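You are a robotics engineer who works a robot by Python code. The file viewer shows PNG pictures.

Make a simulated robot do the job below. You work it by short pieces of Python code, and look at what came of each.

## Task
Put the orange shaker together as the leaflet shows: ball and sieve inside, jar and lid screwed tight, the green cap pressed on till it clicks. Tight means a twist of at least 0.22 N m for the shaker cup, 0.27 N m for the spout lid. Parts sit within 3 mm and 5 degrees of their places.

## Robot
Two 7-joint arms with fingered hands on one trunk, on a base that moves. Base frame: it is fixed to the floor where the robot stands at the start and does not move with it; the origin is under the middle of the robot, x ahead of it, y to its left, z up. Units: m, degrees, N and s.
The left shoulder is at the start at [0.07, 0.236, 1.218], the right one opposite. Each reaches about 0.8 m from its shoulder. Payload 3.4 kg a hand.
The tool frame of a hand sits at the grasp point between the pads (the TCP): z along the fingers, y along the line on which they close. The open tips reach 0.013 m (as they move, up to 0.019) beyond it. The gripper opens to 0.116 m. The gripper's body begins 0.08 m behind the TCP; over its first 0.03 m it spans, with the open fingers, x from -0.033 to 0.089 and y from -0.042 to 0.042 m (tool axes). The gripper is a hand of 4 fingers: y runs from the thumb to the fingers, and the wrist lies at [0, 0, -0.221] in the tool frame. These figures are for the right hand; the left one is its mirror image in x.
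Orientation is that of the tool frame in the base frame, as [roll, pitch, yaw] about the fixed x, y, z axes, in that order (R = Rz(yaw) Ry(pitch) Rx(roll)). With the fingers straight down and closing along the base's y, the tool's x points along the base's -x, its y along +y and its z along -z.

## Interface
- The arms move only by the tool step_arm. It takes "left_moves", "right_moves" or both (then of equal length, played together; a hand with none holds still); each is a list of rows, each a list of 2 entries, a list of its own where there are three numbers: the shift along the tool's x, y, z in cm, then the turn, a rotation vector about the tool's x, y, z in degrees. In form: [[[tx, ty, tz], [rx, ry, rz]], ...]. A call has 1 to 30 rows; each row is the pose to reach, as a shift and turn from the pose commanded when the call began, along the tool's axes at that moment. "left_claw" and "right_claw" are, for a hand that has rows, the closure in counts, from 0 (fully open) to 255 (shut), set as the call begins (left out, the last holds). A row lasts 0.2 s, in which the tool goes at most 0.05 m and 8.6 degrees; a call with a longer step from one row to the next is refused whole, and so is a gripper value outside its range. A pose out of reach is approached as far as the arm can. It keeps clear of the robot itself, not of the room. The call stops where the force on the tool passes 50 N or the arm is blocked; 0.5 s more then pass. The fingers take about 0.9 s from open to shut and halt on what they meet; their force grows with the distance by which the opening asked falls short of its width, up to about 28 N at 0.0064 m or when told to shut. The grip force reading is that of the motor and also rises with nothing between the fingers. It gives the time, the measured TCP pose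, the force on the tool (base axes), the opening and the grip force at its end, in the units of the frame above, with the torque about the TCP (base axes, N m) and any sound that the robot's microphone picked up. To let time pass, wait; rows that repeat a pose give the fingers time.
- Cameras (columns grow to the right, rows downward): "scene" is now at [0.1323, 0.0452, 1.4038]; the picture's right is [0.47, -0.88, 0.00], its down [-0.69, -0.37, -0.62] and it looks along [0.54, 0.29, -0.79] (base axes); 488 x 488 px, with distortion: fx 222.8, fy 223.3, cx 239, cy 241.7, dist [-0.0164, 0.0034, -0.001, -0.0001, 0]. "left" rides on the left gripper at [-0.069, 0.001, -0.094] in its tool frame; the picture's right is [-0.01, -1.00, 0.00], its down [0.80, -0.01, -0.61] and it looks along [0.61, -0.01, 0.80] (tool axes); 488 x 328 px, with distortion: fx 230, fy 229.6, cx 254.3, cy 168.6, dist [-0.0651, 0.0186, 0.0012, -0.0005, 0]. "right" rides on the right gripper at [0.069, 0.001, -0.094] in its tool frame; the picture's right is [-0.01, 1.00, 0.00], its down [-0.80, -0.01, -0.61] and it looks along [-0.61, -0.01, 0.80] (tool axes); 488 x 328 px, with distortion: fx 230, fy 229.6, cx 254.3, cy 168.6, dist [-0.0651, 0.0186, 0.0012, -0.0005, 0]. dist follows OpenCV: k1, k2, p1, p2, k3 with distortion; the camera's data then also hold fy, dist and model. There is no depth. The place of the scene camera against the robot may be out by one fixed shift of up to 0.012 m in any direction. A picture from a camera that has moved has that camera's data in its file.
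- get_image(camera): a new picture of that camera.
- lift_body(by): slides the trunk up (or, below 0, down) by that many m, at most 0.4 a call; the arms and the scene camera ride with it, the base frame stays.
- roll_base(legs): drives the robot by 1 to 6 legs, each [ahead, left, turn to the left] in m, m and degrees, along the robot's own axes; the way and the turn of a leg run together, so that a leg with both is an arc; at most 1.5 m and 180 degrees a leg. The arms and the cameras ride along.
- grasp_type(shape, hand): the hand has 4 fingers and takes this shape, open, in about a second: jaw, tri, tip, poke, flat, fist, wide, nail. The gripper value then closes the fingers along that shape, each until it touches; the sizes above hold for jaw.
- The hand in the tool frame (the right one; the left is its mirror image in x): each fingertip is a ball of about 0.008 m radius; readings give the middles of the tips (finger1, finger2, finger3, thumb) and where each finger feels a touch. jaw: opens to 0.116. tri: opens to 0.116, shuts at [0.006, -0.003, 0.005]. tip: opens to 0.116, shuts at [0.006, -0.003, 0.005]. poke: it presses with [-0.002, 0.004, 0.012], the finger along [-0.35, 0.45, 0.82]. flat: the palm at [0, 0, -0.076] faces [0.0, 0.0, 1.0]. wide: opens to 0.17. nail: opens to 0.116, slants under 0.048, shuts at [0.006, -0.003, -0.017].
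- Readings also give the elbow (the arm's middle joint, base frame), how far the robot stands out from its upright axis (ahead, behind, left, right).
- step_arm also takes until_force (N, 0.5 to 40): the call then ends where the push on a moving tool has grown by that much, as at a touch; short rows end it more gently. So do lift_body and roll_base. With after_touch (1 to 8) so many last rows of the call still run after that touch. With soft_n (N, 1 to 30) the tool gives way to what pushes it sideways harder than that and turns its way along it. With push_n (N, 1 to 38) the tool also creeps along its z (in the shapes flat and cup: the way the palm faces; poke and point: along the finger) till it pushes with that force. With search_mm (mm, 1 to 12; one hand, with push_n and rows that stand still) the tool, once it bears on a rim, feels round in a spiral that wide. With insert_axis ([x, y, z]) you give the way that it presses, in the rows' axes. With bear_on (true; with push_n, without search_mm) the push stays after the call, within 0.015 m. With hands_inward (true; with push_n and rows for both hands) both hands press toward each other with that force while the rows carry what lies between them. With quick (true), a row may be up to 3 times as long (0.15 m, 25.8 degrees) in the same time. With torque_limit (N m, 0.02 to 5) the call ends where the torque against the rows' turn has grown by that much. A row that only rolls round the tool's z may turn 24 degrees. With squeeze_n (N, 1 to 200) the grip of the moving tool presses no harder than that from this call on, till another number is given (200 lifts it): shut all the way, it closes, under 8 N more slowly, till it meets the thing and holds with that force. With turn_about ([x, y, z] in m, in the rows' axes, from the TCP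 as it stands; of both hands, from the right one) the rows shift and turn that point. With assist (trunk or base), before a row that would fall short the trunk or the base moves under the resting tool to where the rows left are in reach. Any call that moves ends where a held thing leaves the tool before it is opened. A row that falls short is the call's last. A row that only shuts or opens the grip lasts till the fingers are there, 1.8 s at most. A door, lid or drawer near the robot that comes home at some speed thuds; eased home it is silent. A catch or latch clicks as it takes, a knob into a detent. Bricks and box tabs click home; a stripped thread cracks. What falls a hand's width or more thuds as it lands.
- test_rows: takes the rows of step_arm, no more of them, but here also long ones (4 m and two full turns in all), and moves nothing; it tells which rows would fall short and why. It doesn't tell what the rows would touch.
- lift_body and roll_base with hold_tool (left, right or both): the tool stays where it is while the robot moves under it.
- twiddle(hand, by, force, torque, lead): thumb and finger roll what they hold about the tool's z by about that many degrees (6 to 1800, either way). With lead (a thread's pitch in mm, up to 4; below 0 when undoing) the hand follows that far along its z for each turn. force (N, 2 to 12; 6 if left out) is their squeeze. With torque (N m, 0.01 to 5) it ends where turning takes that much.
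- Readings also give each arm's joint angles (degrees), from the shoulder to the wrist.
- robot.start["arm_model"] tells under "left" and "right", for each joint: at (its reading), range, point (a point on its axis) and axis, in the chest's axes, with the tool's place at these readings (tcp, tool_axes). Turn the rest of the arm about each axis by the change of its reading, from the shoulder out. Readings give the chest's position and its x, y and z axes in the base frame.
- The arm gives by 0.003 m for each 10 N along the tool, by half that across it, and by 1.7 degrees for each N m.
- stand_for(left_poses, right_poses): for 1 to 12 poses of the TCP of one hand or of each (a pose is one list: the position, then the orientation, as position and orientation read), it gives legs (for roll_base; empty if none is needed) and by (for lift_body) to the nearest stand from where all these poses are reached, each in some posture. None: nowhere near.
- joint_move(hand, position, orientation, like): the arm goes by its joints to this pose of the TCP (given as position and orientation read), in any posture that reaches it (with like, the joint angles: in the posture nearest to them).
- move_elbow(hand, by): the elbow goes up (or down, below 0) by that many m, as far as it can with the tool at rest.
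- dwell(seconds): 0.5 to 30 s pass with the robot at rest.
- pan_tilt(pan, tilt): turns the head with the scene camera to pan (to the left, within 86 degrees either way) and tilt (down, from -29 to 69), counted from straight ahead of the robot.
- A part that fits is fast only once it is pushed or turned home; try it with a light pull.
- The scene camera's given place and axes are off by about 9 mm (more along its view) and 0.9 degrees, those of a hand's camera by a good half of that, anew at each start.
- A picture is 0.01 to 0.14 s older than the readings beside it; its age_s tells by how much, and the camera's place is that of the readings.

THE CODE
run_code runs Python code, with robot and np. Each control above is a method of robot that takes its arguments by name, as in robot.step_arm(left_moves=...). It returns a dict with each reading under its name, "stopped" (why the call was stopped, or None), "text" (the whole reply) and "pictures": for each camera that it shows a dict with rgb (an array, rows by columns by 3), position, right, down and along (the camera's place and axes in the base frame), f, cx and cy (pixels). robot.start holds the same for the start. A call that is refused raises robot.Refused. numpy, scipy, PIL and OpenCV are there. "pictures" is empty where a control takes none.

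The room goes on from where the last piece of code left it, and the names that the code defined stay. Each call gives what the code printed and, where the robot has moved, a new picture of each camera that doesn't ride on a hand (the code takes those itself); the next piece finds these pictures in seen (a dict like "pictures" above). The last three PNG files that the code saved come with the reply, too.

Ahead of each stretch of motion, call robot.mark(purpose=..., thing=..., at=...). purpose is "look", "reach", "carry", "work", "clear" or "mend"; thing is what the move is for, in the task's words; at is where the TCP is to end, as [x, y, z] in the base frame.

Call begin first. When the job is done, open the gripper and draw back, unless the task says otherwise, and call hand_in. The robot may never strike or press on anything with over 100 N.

Request:
begin()

```text
The code runs in /workdir/runs/start0.
time_s: 0.0
left_position: [0.3302, 0.4837, 1.17]
left_orientation: [-179.8, -0.1, 180.0]
left_contact_force: [0.5, -1.4, -0.2]
left_moment: [0.0, -0.01, 0.04]
left_grip_width: 0.1159
left_finger_force: 0.0
left_shape: jaw
left_fingertips: [[-0.0187, 0.0661, 0.0051], [0.0194, 0.0661, 0.0051], [0.0188, -0.0657, 0.0052], [-0.0192, -0.065, 0.0044]]
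left_joint angles: [47.6, 103.3, -22.8, 105.0, -73.8, 111.8, -79.7]
left_elbow: [0.0502, 0.5057, 1.2737]
right_position: [0.3492, 0.008, 1.1897]
right_orientation: [-180.0, 0.0, 179.9]
right_contact_force: [-0.3, 0.3, 0.0]
right_moment: [0.0, 0.0, 0.02]
right_grip_width: 0.1161
right_finger_force: 0.1
right_shape: jaw
right_fingertips: [[0.019, 0.0656, 0.0055], [-0.0188, 0.0657, 0.0053], [-0.0184, -0.0656, 0.006], [0.0197, -0.0663, 0.0055]]
right_joint angles: [143.5, 14.5, -108.8, 100.1, -39.4, 82.0, 162.9]
right_elbow: [0.2376, -0.2785, 1.4318]
trunk travel left (down, up): [-0.725, 0.215]
robot x, y, heading: [0.0025, -0.0019, 0.2]
stands out: [0.426, 0.263, 0.568, 0.337]
chest position: [0.0027, 0.0011, 1.218]
chest axes: [[1.0, 0.0, -0.0017], [0.0, 1.0, -0.0016], [0.0017, 0.0016, 1.0]]
head pan, tilt: [28.3, 51.8]
at 0 s; pictures: scene
```

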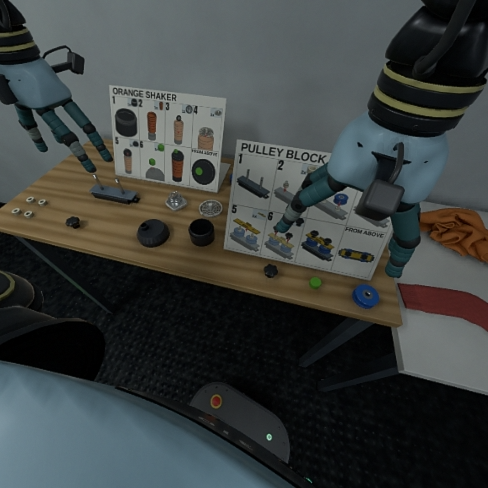

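```python
from PIL import Image
import cv2, json
print(robot.start.keys())
print({k:v for k,v in robot.start['pictures']['scene'].items() if k!='rgb'})
print(robot.start['arm_model'])
def save(p,name,scale=2,crop=None):
    im=Image.fromarray(p['rgb'])
    if crop: im=im.crop(crop)
    im=im.resize((int(im.width*scale),int(im.height*scale)),Image.LANCZOS)
    im.save(name)
S0=robot.start['pictures']['scene']
save(S0,'a.png',6,(90,70,260,260))
r=robot.get_image(camera='left'); print(r.keys()); L0=r['pictures']['left']
r=robot.get_image(camera='right'); R0=r['pictures']['right']
save(L0,'b.png',2.5);save(R0,'c.png',2.5)
```

```text
dict_keys(['stopped', 'text', 'time_s', 'left_position', 'left_orientation', 'left_contact_force', 'left_moment', 'left_grip_width', 'left_finger_force', 'left_shape', 'left_fingertips', 'left_joint angles', 'left_elbow', 'right_position', 'right_orientation', 'right_contact_force', 'right_moment', 'right_grip_width', 'right_finger_force', 'right_shape', 'right_fingertips', 'right_joint angles', 'right_elbow', 'trunk travel left (down, up)', 'robot x, y, heading', 'stands out', 'chest position', 'chest axes', 'head pan, tilt', 'pictures', 'arm_model'])
{'position': array([0.1323, 0.0452, 1.4038]), 'right': array([ 4.733e-01, -8.809e-01,  6.000e-04]), 'down': array([-0.693 , -0.3728, -0.6171]), 'along': array([ 0.5438,  0.2916, -0.7869]), 'f': 222.8, 'cx': 239.0, 'cy': 241.7, 'fy': 223.3, 'dist': array([-0.0164,  0.0034, -0.001 , -0.0001,  0.    ]), 'model': 'radial', 'age_s': 0.07}
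{'left': {'at': [47.6, 103.28, -22.82, 105.0, -73.79, 111.77, -79.72], 'range': [[-66.0, 170.0], [-23.0, 147.0], [-147.0, 147.0], [2.0, 144.0], [-164.0, 164.0], [-115.0, 115.0], [-172.0, 172.0]], 'point': [[0.0679, 0.1672, 0.0005], [0.0679, 0.2341, 0.0006], [0.054, 0.3139, 0.0134], [0.0472, 0.5027, 0.0556], [0.1379, 0.5142, 0.0993], [0.3263, 0.4798, 0.1762], [0.3264, 0.4799, 0.1212]], 'axis': [[0.0, -1.0, -0.0016], [0.6731, -0.0012, 0.7396], [0.1698, -0.973, -0.1562], [0.4024, 0.2131, -0.8903], [-0.9129, 0.1665, -0.3728], [0.1784, 0.984, 0.0026], [-0.0024, -0.0022, 1.0]], 'slides': [False, False, False, False, False, False, False], 'tcp': [0.3268, 0.4803, -0.0452], 'tool_axes': [[-1.0, 0.0, -0.0024], [0.0, 1.0, 0.0022], [0.0024, 0.0022, -1.0]]}, 'right': {'at': [143.45, 14.49, -108.8, 100.1, -39.44, 82.01, 162.87], 'range': [[-66.0, 170.0], [-23.0, 147.0], [-147.0, 147.0], [2.0, 144.0], [-164.0, 164.0], [-115.0, 115.0], [-172.0, 172.0]], 'point': [[0.0679, -0.1712, -0.0001], [0.0679, -0.2381, -0.0002], [0.1151, -0.2587, 0.0637], [0.2367, -0.2806, 0.2127], [0.2834, -0.1912, 0.2215], [0.3438, 0.0042, 0.1935], [0.344, 0.0043, 0.1385]], 'axis': [[0.0, -1.0, -0.0016], [0.8044, 0.001, -0.5941], [0.5752, -0.2515, 0.7784], [-0.7136, 0.3109, 0.6278], [0.2929, 0.9465, -0.1358], [-0.9554, 0.2953, -0.0021], [0.003, 0.0025, -1.0]], 'slides': [False, False, False, False, False, False, False], 'tcp': [0.3445, 0.0047, -0.0279], 'tool_axes': [[-1.0, 0.0009, -0.003], [0.0008, 1.0, 0.0025], [0.003, 0.0025, -1.0]]}}
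dict_keys(['stopped', 'text', 'taken', 'pictures'])
at 0 s; pictures: a.png, b.png, c.png
```

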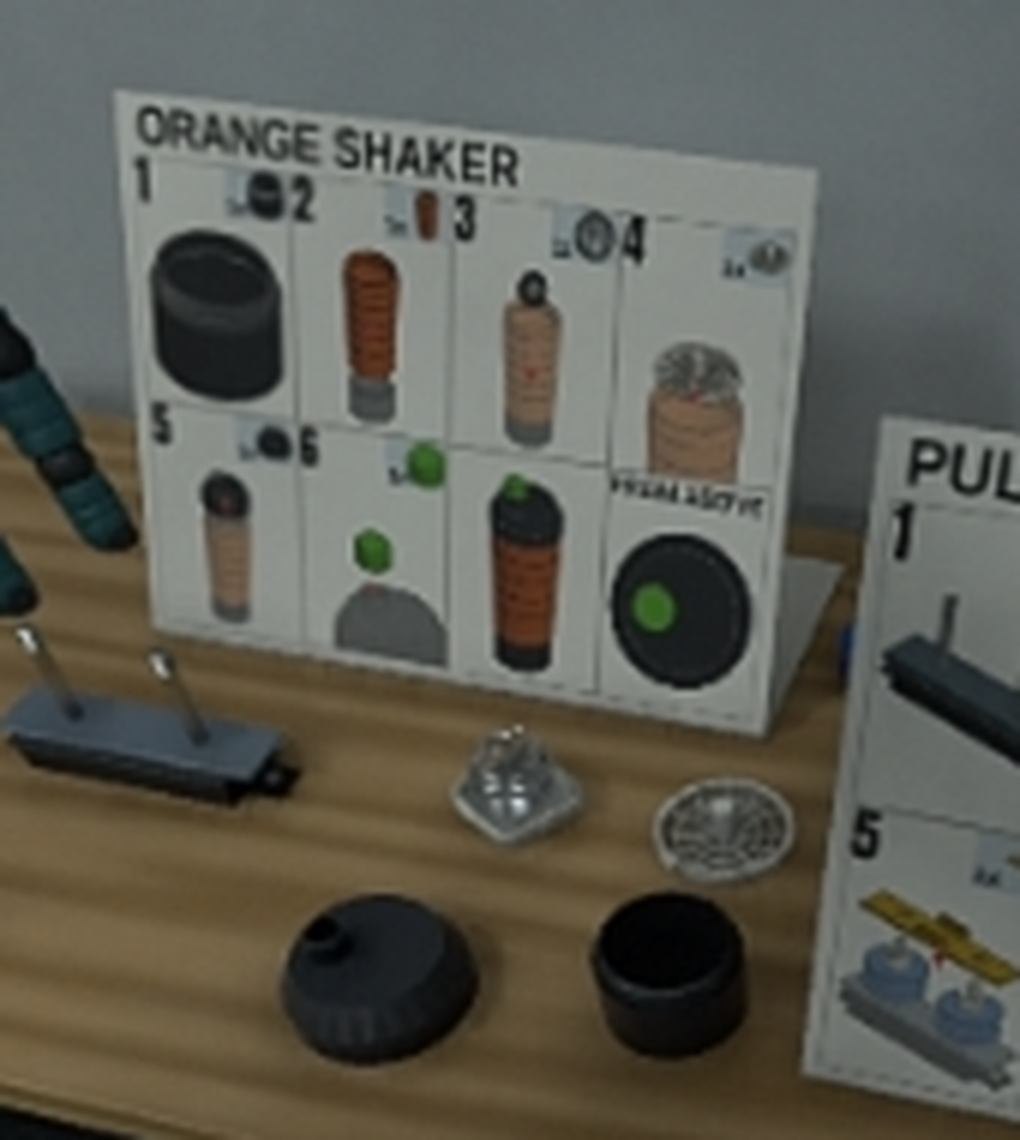

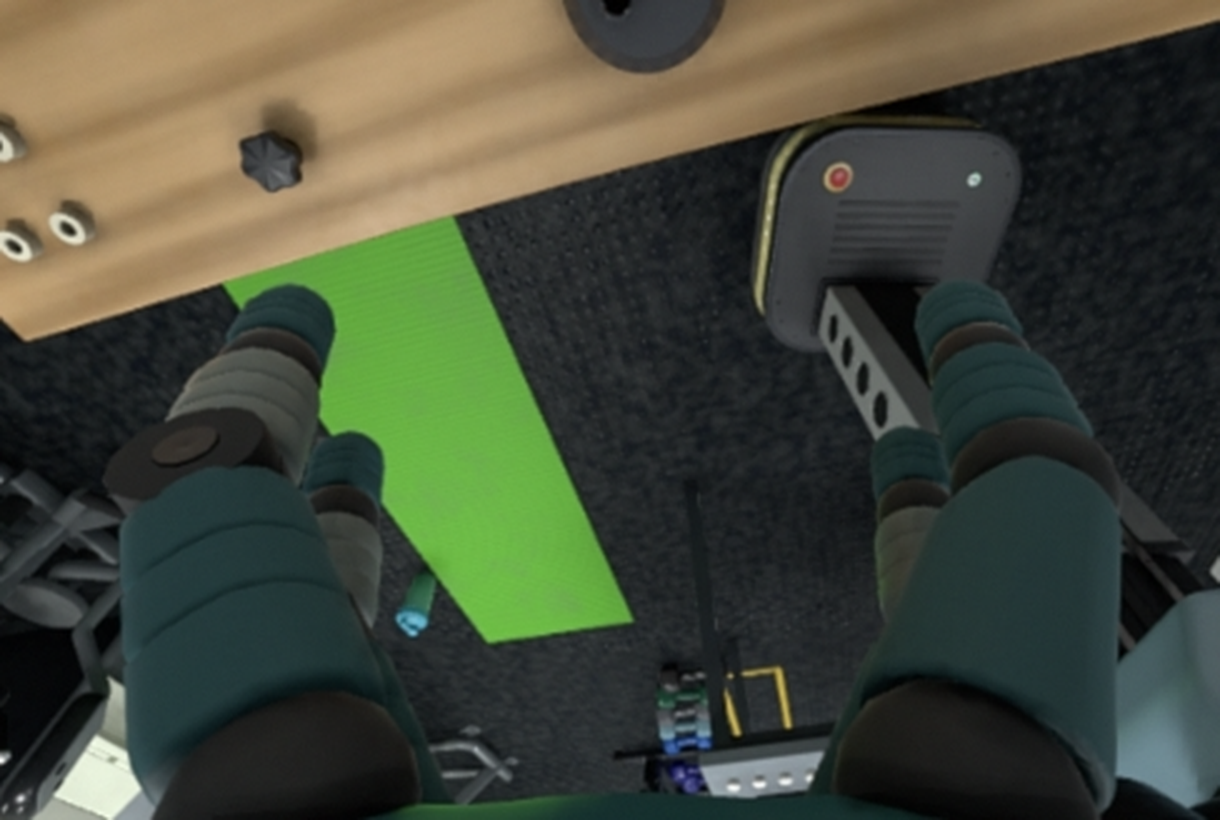

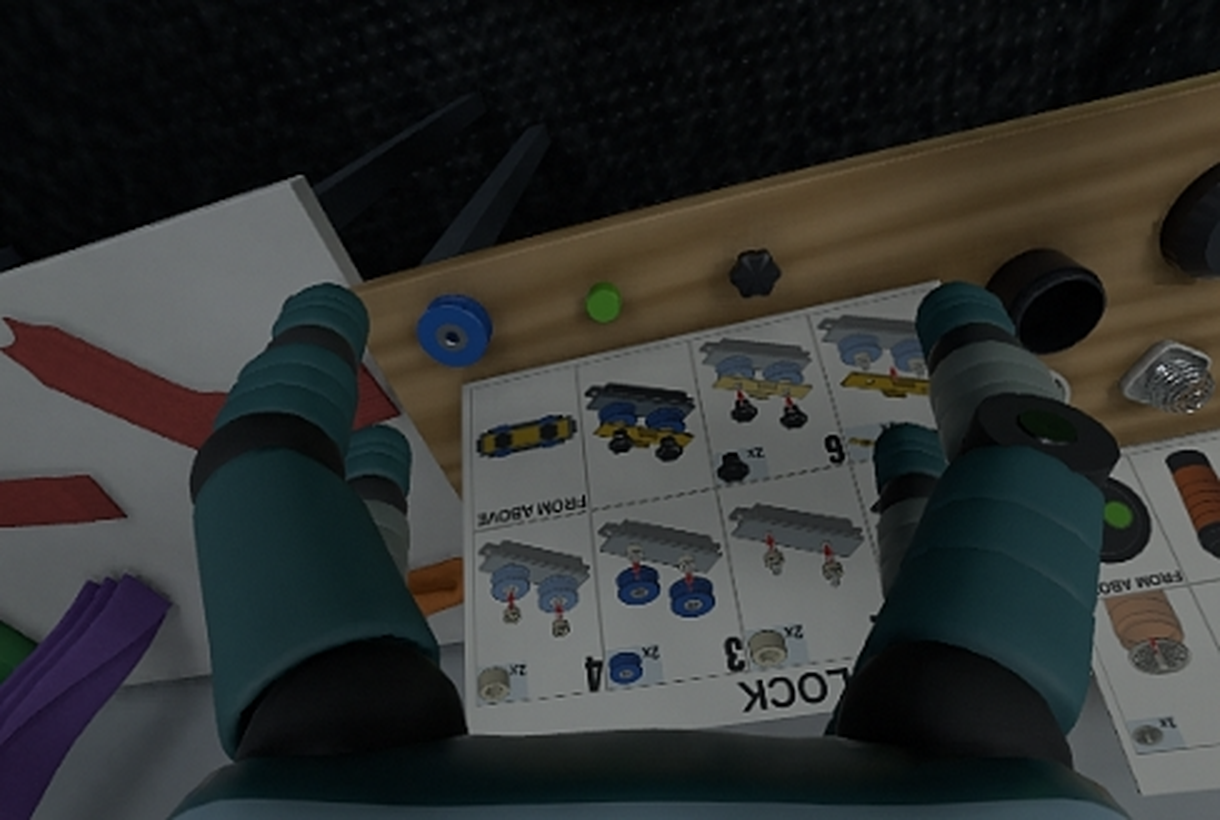

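```python
from scipy.spatial.transform import Rotation as Rot
def K(p): return np.array([[p['f'],0,p['cx']],[0,p['fy'],p['cy']],[0,0,1.]])
def Rc(p): return np.array([p['right'],p['down'],p['along']]).T
def ray(p,u,v):
    xy=cv2.undistortPoints(np.array([[[u,v]]],float),K(p),np.array(p['dist'],float))[0,0]
    d=Rc(p)@np.array([xy[0],xy[1],1.]); return np.array(p['position']),d/np.linalg.norm(d)
def onz(p,u,v,z):
    o,d=ray(p,u,v); return o+d*(z-o[2])/d[2]
def proj(p,P):
    P=np.atleast_2d(np.array(P,float)); Q=(P-p['position'])@Rc(p)
    uv,_=cv2.projectPoints(Q,np.zeros(3),np.zeros(3),K(p),np.array(p['dist'],float)); return uv[:,0]
def tri(*obs):
    A=np.zeros((3,3));b=np.zeros(3);rs=[]
    for p,u,v in obs:
        o,d=ray(p,u,v);M=np.eye(3)-np.outer(d,d);A+=M;b+=M@o;rs.append((o,M))
    X=np.linalg.solve(A,b); return X.round(4),[round(float(np.linalg.norm(M@(X-o))),4) for o,M in rs]
np.set_printoptions(precision=4,suppress=True,linewidth=160)
print('cap',tri((S0,315.5,282),(R0,603/2.5,303/2.5)))
print('knobR',tri((S0,271,270),(R0,755/2.5,273/2.5)))
print('knobL',tri((S0,72,221),(L0,270/2.5,161/2.5)))
print('jar top',tri((S0,90+668/6,70+945/6),(R0,1058/2.5,308/2.5)))
print('ball',tri((S0,90+517/6,70+770/6),(R0,1180/2.5,382/2.5)))
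print('spout',tri((S0,90+322/6,70+932/6),(L0,615/2.5,3/2.5)))
print('pulley leaf bl',tri((S0,223,249),(R0,938/2.5,282/2.5)))
print('pulley leaf br',tri((S0,370,281),(R0,464/2.5,383/2.5)))
save(S0,'a.png',2.5)
```

```text
cap (array([ 0.4893, -0.0114,  0.8505]), [0.0078, 0.0078])
knobR (array([0.4769, 0.1163, 0.8271]), [0.0081, 0.0081])
knobL (array([0.3107, 0.7145, 0.9015]), [0.0112, 0.0112])
jar top (array([0.5064, 0.3871, 0.8393]), [0.0093, 0.0093])
ball (array([0.6037, 0.5783, 0.813 ]), [0.0094, 0.0094])
spout (array([0.393 , 0.4981, 0.9186]), [0.0054, 0.0054])
pulley leaf bl (array([0.5147, 0.3125, 0.7606]), [0.0067, 0.0067])
pulley leaf br (array([ 0.5364, -0.1292,  0.8913]), [0.0052, 0.0052])
at 0 s; pictures: a.png
```

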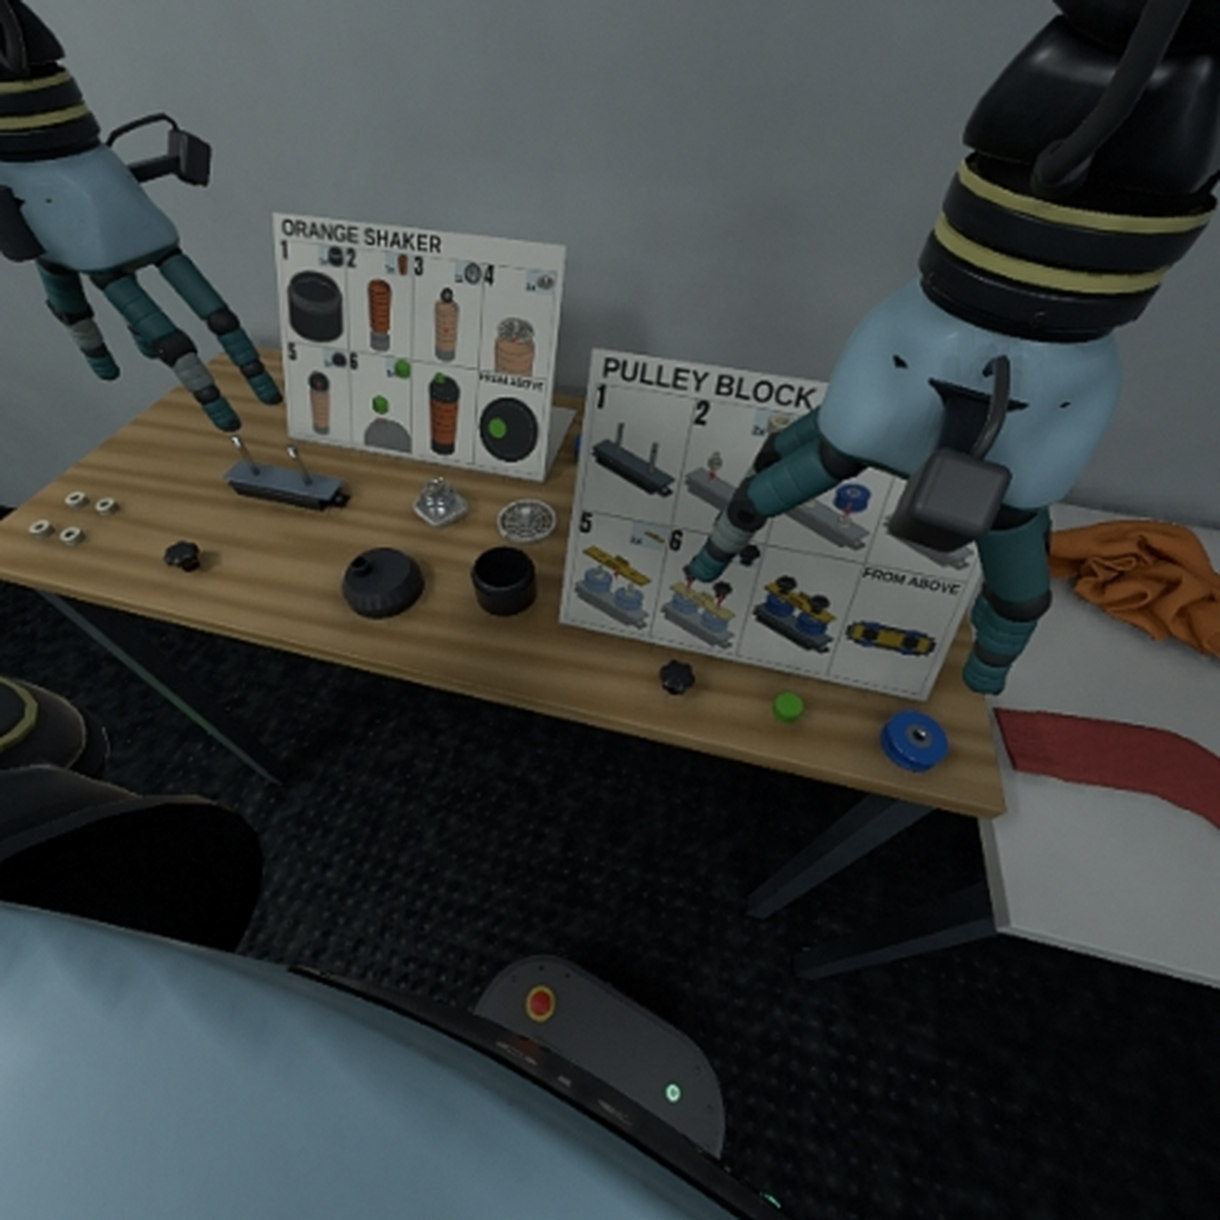

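```python
from PIL import ImageDraw
def zoom(p,name,crop,scale,gamma=1.0,grid=10,pts=None):
    a=p['rgb'].astype(float)/255
    a=(a**gamma*255).astype(np.uint8)
    im=Image.fromarray(a).crop(crop); im=im.resize((int(im.width*scale),int(im.height*scale)),Image.BICUBIC)
    d=ImageDraw.Draw(im)
    if grid:
        for u in range((crop[0]//grid+1)*grid,crop[2],grid):
            x=(u-crop[0]+0.5)*scale; d.line([(x,0),(x,8)],fill=(255,255,0)); d.text((x+2,8),str(u),fill=(255,255,0))
        for v in range((crop[1]//grid+1)*grid,crop[3],grid):
            y=(v-crop[1]+0.5)*scale; d.line([(0,y),(8,y)],fill=(255,255,0)); d.text((10,y-5),str(v),fill=(255,255,0))
    if pts is not None:
        for u,v in pts:
            x=(u-crop[0]+0.5)*scale;y=(v-crop[1]+0.5)*scale; d.ellipse([x-1.5,y-1.5,x+1.5,y+1.5],fill=(255,0,255))
    im.save(name)
zoom(S0,'a.png',(0,160,240,280),5,0.7)
zoom(S0,'b.png',(200,130,420,340),5,0.7)
zoom(R0,'c.png',(130,60,488,328),4,0.6)
```

```text
at 0 s; pictures: a.png, b.png, c.png
```

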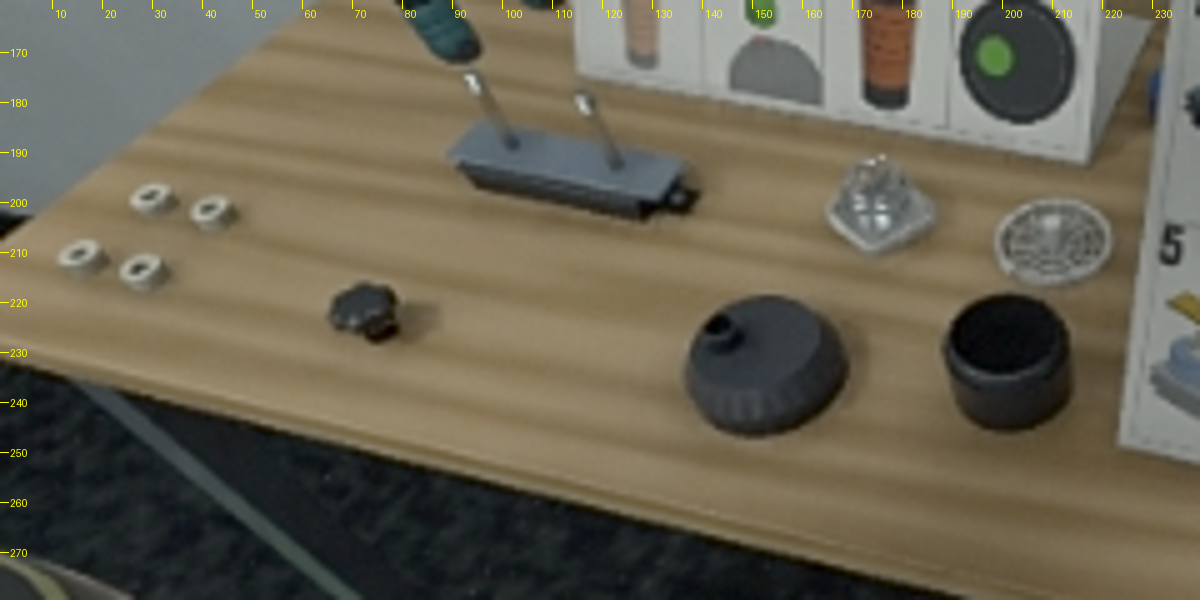

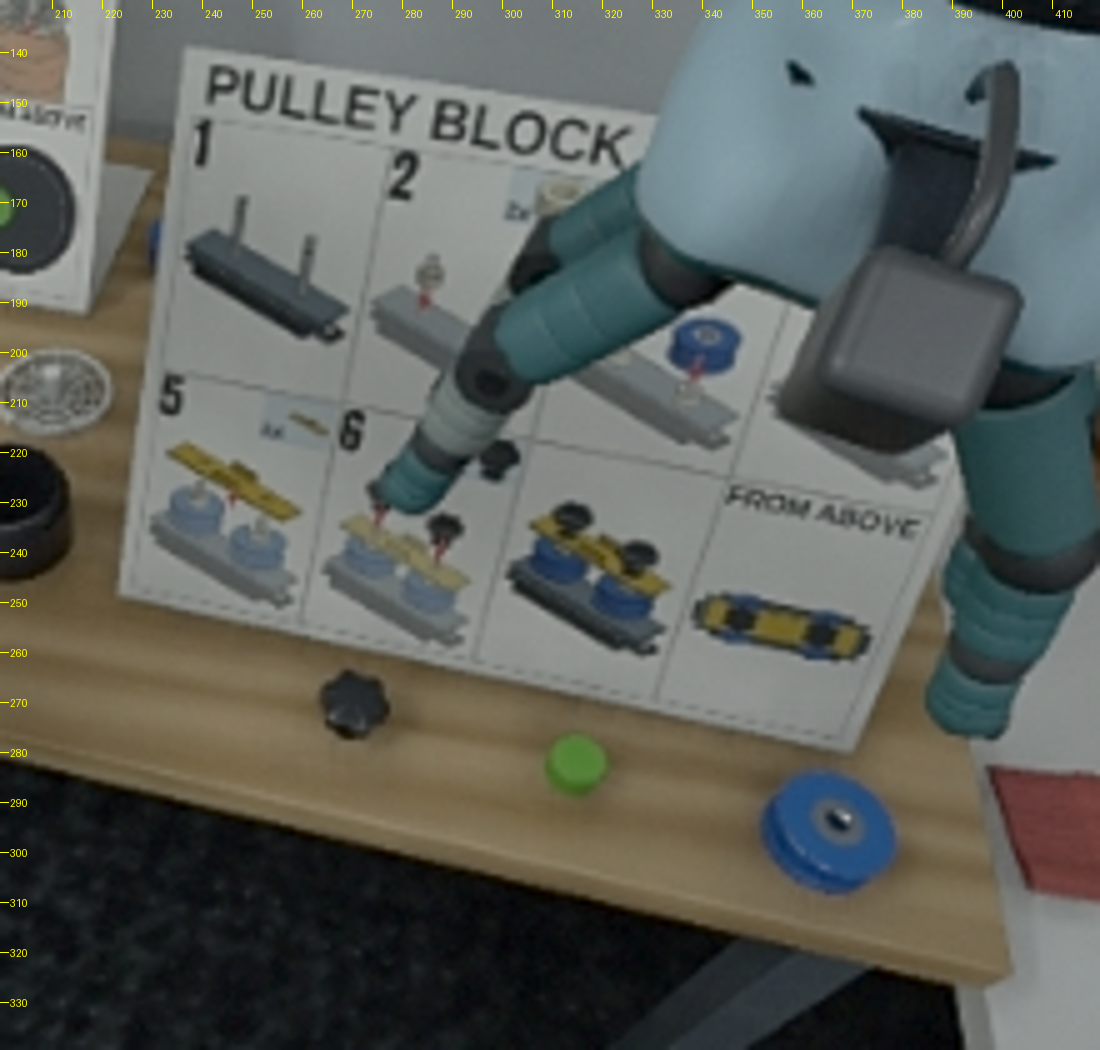

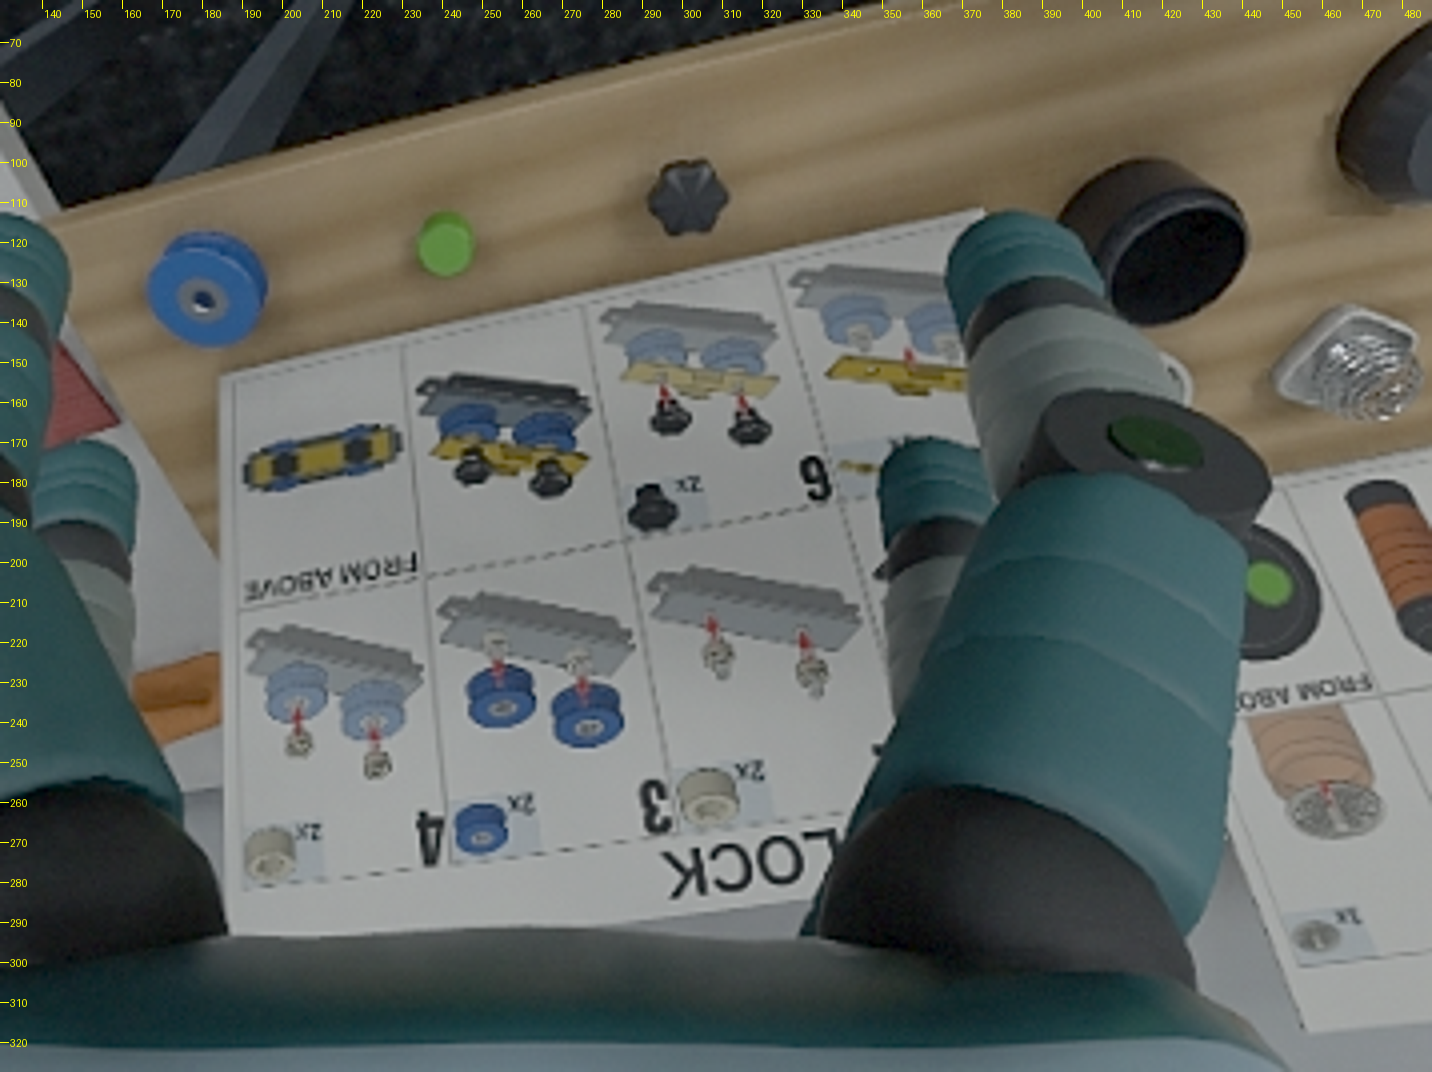

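```python
from scipy.optimize import least_squares
S0['cam']='scene';L0['cam']='left';R0['cam']='right'
def zp(crop,s,x,y): return (crop[0]+x/s-0.5,crop[1]+y/s-0.5)
A=lambda x,y:zp((0,160),5,x,y);B=lambda x,y:zp((200,130),5,x,y);C=lambda x,y:zp((130,60),4,x,y);D=lambda x,y:zp((0,0),2.5,x,y)
OBS=[]
def ob(n,p,uv): OBS.append((n,p,np.array(uv,float)))
ob('cap',S0,B(577,759));ob('cap',R0,C(445,248))
ob('knobR',S0,B(355,701));ob('knobR',R0,C(688,198))
ob('pul',S0,B(838,819));ob('pul',R0,C(203,299))
ob('pbl',S0,B(118,596));ob('pbl',R0,C(982,207))
ob('pbr',S0,B(852,752));ob('pbr',R0,C(219,376))
ob('jar',S0,A(1009,334));ob('jar',R0,C(1178,263))
ob('gdot',S0,A(995,56));ob('gdot',R0,C(1268,583))
ob('str',S0,D(566,245));ob('str',R0,C(1305,1032))
ob('knobL',S0,A(363,305));ob('knobL',L0,D(270,161))
ob('sp1',S0,A(140,269));ob('sp1',L0,D(68,228))
ob('sp2',S0,A(79,254));ob('sp2',L0,D(14,246))
ob('sp3',S0,A(210,209));ob('sp3',L0,D(1,146))
ob('spout',S0,A(718,325));ob('spout',L0,D(615,3))
ob('k6',S0,B(445,527));ob('k6',R0,C(670,418))
ob('k7',S0,B(573,516));ob('k7',R0,C(549,483))
def corr(p,E):
    e=E[p['cam']];q=dict(p);R=Rc(p)
    R2=R@Rot.from_rotvec(e[3:]).as_matrix()
    q['position']=np.array(p['position'])+R@e[:3];q['right'],q['down'],q['along']=R2.T
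    return q
SIG={'scene':np.array([.007,.007,.009,.01,.01,.01]),'left':np.array([.003,.003,.004,.005,.005,.005]),'right':np.array([.003,.003,.004,.005,.005,.005])}
def BA(OBS,extra=None,known={},sig=0.6,verbose=True):
    names=sorted(set(n for n,_,_ in OBS if n not in known))
    X0=[]
    for n in names:
        o=[(p,*uv) for m,p,uv in OBS if m==n]
        X0.append(tri(*o)[0] if len(o)>1 else onz(*o[0],0.86))
    def unpack(x):
        E={c:x[6*i:6*i+6] for i,c in enumerate(['scene','left','right'])}
        P={n:x[19+3*i:22+3*i] for i,n in enumerate(names)};P.update(known)
        return E,x[18],P
    def f(x):
        E,zt,P=unpack(x);r=[E[c]/SIG[c] for c in E]
        for n,p,uv in OBS: r.append((proj(corr(p,E),P[n])[0]-uv)/sig)
        if extra: r.append(np.array(extra(P,zt)))
        return np.concatenate(r)
    s=least_squares(f,np.concatenate([np.zeros(18),[0.85],np.ravel(X0)]),loss='soft_l1',f_scale=2,x_scale=0.01)
    E,zt,P=unpack(s.x);cov=np.linalg.pinv(s.jac.T@s.jac);sd=np.sqrt(np.diag(cov))
    if verbose:
        print('zt',zt,sd[18],'cost',s.cost)
        for c in E: print(c,E[c][:3],np.degrees(E[c][3:]))
        for i,n in enumerate(names): print(n,P[n],sd[19+3*i:22+3*i],[np.round(np.linalg.norm(proj(corr(p,E),P[n])[0]-uv),1) for m,p,uv in OBS if m==n])
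    return E,zt,P
def extra(P,zt):
    return [(P['pbl'][2]-zt)/.002,(P['pbr'][2]-zt)/.002,(P['knobL'][2]-P['knobR'][2])/.001,(P['sp1'][2]-zt-.01)/.003,(P['sp1'][2]-P['sp2'][2])/.001,(P['sp1'][2]-P['sp3'][2])/.001,(P['cap'][2]-zt-.015)/.005]
E,ZT,P=BA(OBS,extra)
S=corr(S0,E)
for n,uv in dict(cornerFR=B(1012,972),edge1=A(0,358),edge2=B(0,758),backL=D(220,351),ptl=B(185,45),sieve=A(1054,240),ball=A(880,215),back=B(130,140)).items(): print(n,onz(S,*uv,ZT))
```

```text
zt 0.848130877936388 0.008561289465057518 cost 4.727468648981211
scene [0.0107 0.0059 0.0085] [-0.5244  0.5382 -0.3929]
left [-0.0003 -0.0004 -0.0011] [ 0.0416 -0.0451  0.059 ]
right [ 0.0012 -0.0003 -0.0029] [ 0.0347  0.1177 -0.0244]
cap [ 0.4818 -0.0171  0.8624] [0.006  0.004  0.0096] [np.float64(0.2), np.float64(0.2)]
gdot [0.7012 0.5035 0.8935] [0.0176 0.017  0.0167] [np.float64(0.0), np.float64(0.0)]
jar [0.4703 0.333  0.9024] [0.007  0.008  0.0119] [np.float64(0.1), np.float64(0.1)]
k6 [0.5473 0.0943 0.9205] [0.0126 0.0043 0.0159] [np.float64(0.2), np.float64(0.1)]
k7 [0.582  0.0346 0.9285] [0.019  0.0036 0.0215] [np.float64(0.0), np.float64(0.0)]
knobL [0.3149 0.726  0.87  ] [0.0036 0.0069 0.0072] [np.float64(0.3), np.float64(0.2)]
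knobR [0.4527 0.1009 0.87  ] [0.0043 0.0032 0.0072] [np.float64(0.0), np.float64(0.0)]
pbl [0.4657 0.2586 0.848 ] [0.0048 0.0041 0.0087] [np.float64(0.4), np.float64(0.2)]
pbr [ 0.5676 -0.1519  0.8481] [0.0073 0.0059 0.0088] [np.float64(0.0), np.float64(0.0)]
pul [ 0.5018 -0.1411  0.8768] [0.0105 0.0076 0.0168] [np.float64(0.2), np.float64(0.2)]
sp1 [0.2687 0.902  0.8587] [0.0043 0.0111 0.0083] [np.float64(0.3), np.float64(0.2)]
sp2 [0.2561 0.9514 0.8587] [0.0045 0.0122 0.0083] [np.float64(0.1), np.float64(0.1)]
sp3 [0.325  0.9139 0.8589] [0.0039 0.0114 0.0083] [np.float64(0.5), np.float64(0.2)]
spout [0.3993 0.4971 0.8915] [0.0032 0.0036 0.0057] [np.float64(0.1), np.float64(0.0)]
str [0.8462 0.4615 1.1013] [0.0237 0.0166 0.0095] [np.float64(0.0), np.float64(0.0)]
cornerFR [ 0.4792 -0.2409  0.8481]
edge1 [0.1791 0.9191 0.8481]
edge2 [0.3404 0.2589 0.8481]
backL [0.6996 1.1449 0.8481]
ptl [1.0553 0.5345 0.8481]
sieve [0.5951 0.3877 0.8481]
ball [0.5567 0.5097 0.8481]
back [0.8891 0.4984 0.8481]
at 0 s; pictures: none, as the robot has not moved
```

```python
TH=np.radians(14.2)
U=np.array([np.cos(TH),np.sin(TH),0]);V=np.array([-np.sin(TH),np.cos(TH),0]);Z=np.array([0,0,1.])
def W(u,v,z): return U*u+V*v+Z*z
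def uvz(P): P=np.array(P);return np.array([P@U,P@V,P[2]])
ST=dict(robot.start)
def upd(r,show=True):
    for k,v in r.items():
        if k not in('pictures',): ST[k]=v
    if show: print(r['text'])
    return r
def leg_to(x,y,h):
    x0,y0,h0=ST['robot x, y, heading'];dh=np.radians(h-h0);a=np.radians(h0)+dh/2
    d=np.array([x-x0,y-y0]);k=1 if abs(dh)<1e-6 else (dh/2)/np.sin(dh/2)
    return [float(k*(d[0]*np.cos(a)+d[1]*np.sin(a))),float(k*(-d[0]*np.sin(a)+d[1]*np.cos(a))),float(h-h0)]
def pic(c):
    p=robot.get_image(camera=c)['pictures'][c];p['cam']=c;return p
g=W(0.17,0.18,0);lg=leg_to(g[0],g[1],14.2);print(g,lg)
robot.mark(purpose='reach',thing='shaker cup',at=W(0.52,0.19,1.19).tolist())
upd(robot.roll_base(legs=[lg]))
robot.mark(purpose='look',thing='shaker cup',at=list(ST['right_position']))
upd(robot.pan_tilt(pan=-8,tilt=48),False)
S1=pic('scene');R1=pic('right');L1=pic('left')
zoom(S1,'a.png',(0,0,488,488),2.4,0.8,50);zoom(R1,'b.png',(0,0,488,328),2.5,0.6,50);zoom(L1,'c.png',(0,0,488,328),2.5,0.9,50)
```

```text
[0.1207 0.2162 0.    ] [0.14491444636481257, 0.20207677985595796, 14.0]
time_s: 2.3
left_position: [0.3242, 0.7712, 1.1688]
left_orientation: [-179.7, -0.2, -165.9]
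left_contact_force: [-0.1, 0.0, -0.3]
left_moment: [-0.01, 0.01, 0.0]
left_grip_width: 0.1159
left_finger_force: 0.1
left_shape: jaw
left_fingertips: [[-0.0187, 0.0661, 0.0051], [0.0194, 0.0661, 0.0051], [0.0188, -0.0657, 0.0052], [-0.0192, -0.065, 0.0044]]
left_joint angles: [47.5, 103.1, -22.6, 104.8, -73.9, 111.9, -79.7]
left_elbow: [0.044, 0.7223, 1.2735]
right_position: [0.454, 0.317, 1.1886]
right_orientation: [-179.8, -0.2, -166.1]
right_contact_force: [0.4, 0.5, 0.2]
right_moment: [-0.01, -0.02, 0.02]
right_grip_width: 0.1161
right_finger_force: 0.0
right_shape: jaw
right_fingertips: [[0.019, 0.0656, 0.0055], [-0.0188, 0.0657, 0.0053], [-0.0184, -0.0656, 0.006], [0.0197, -0.0663, 0.0055]]
right_joint angles: [143.4, 14.4, -108.8, 100.0, -39.4, 82.1, 162.8]
right_elbow: [0.418, 0.0097, 1.4336]
trunk travel left (down, up): [-0.725, 0.215]
robot x, y, heading: [0.1158, 0.2212, 13.9]
stands out: [0.428, 0.263, 0.57, 0.334]
chest position: [0.1192, 0.2244, 1.2177]
chest axes: [[0.9704, 0.2413, -0.0026], [-0.2413, 0.9704, -0.0032], [0.0018, 0.0037, 1.0]]
head pan, tilt: [28.3, 51.8]
at 4 s; pictures: scene, a.png, b.png, c.png
```

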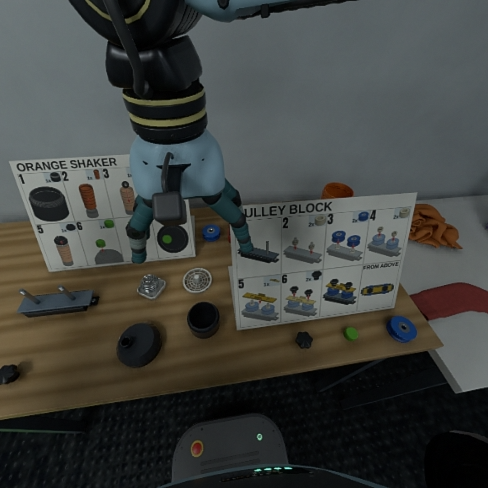

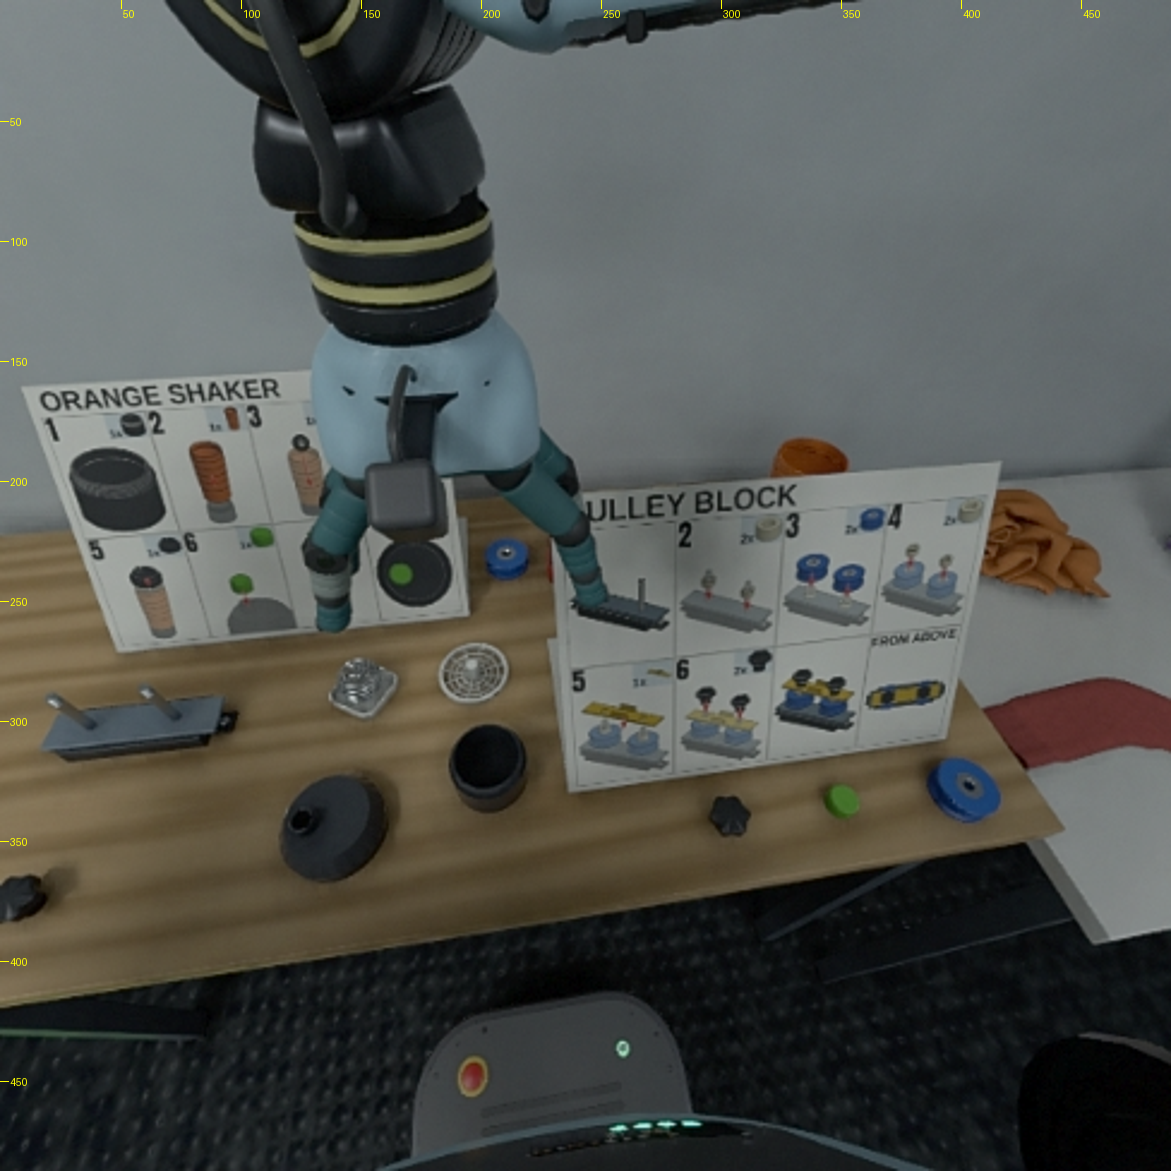

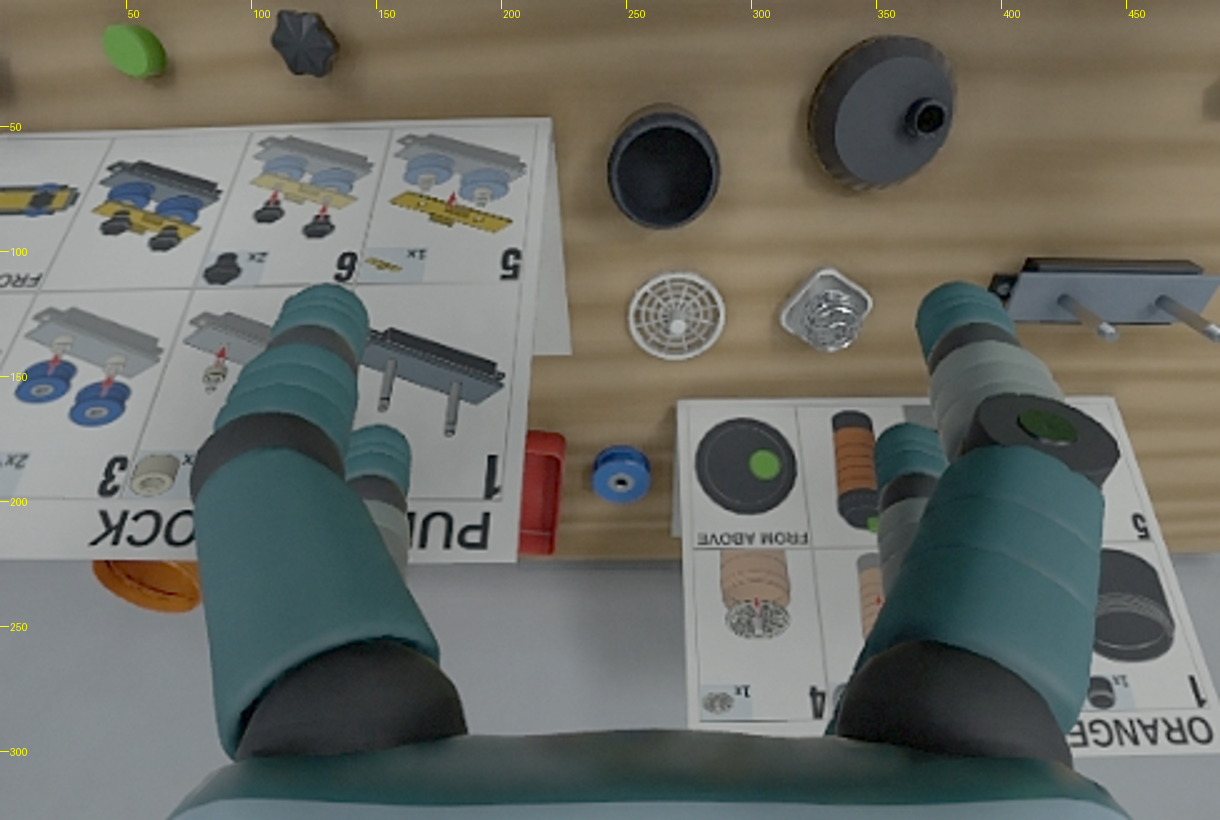

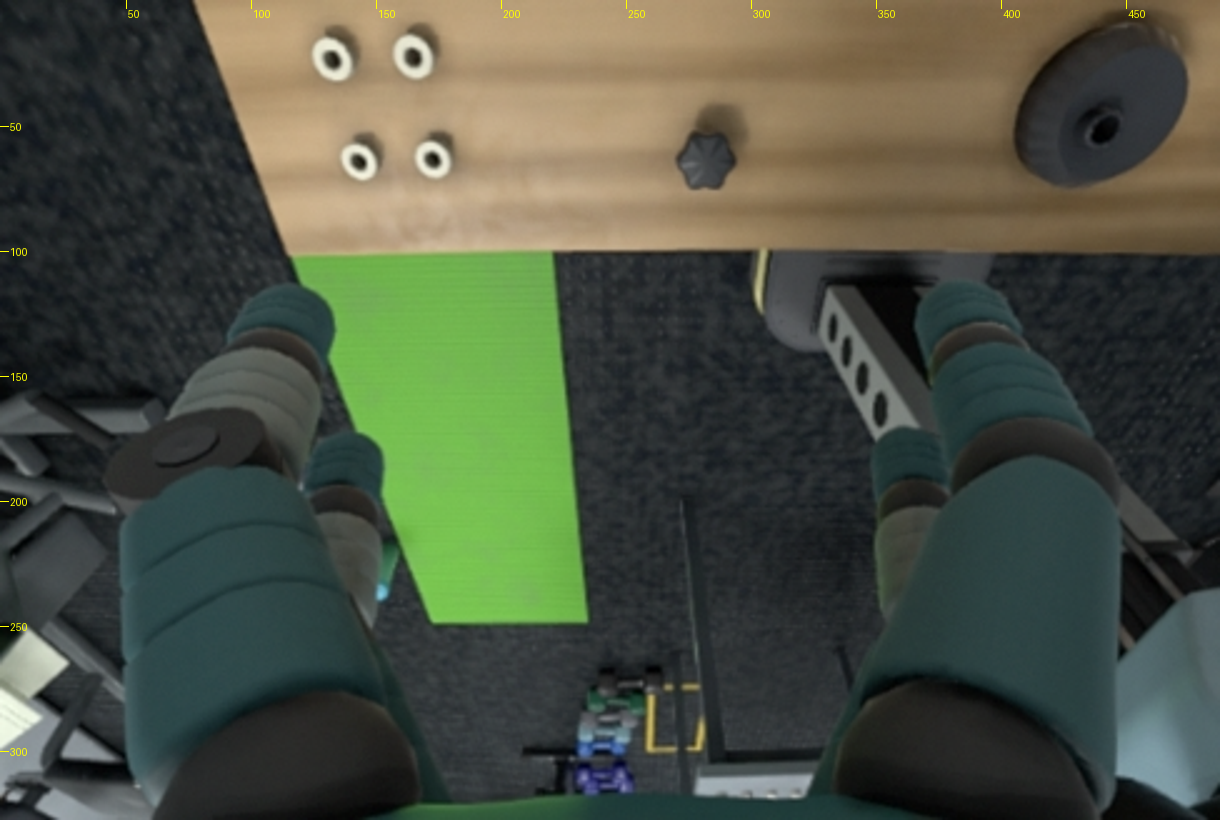

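```python
zoom(S1,'a.png',(100,210,260,380),7,0.6)
zoom(R1,'b.png',(200,5,400,230),6,0.5)
zoom(S1,'c.png',(280,170,460,360),6,0.7)
```

```text
at 4 s; pictures: a.png, b.png, c.png
```

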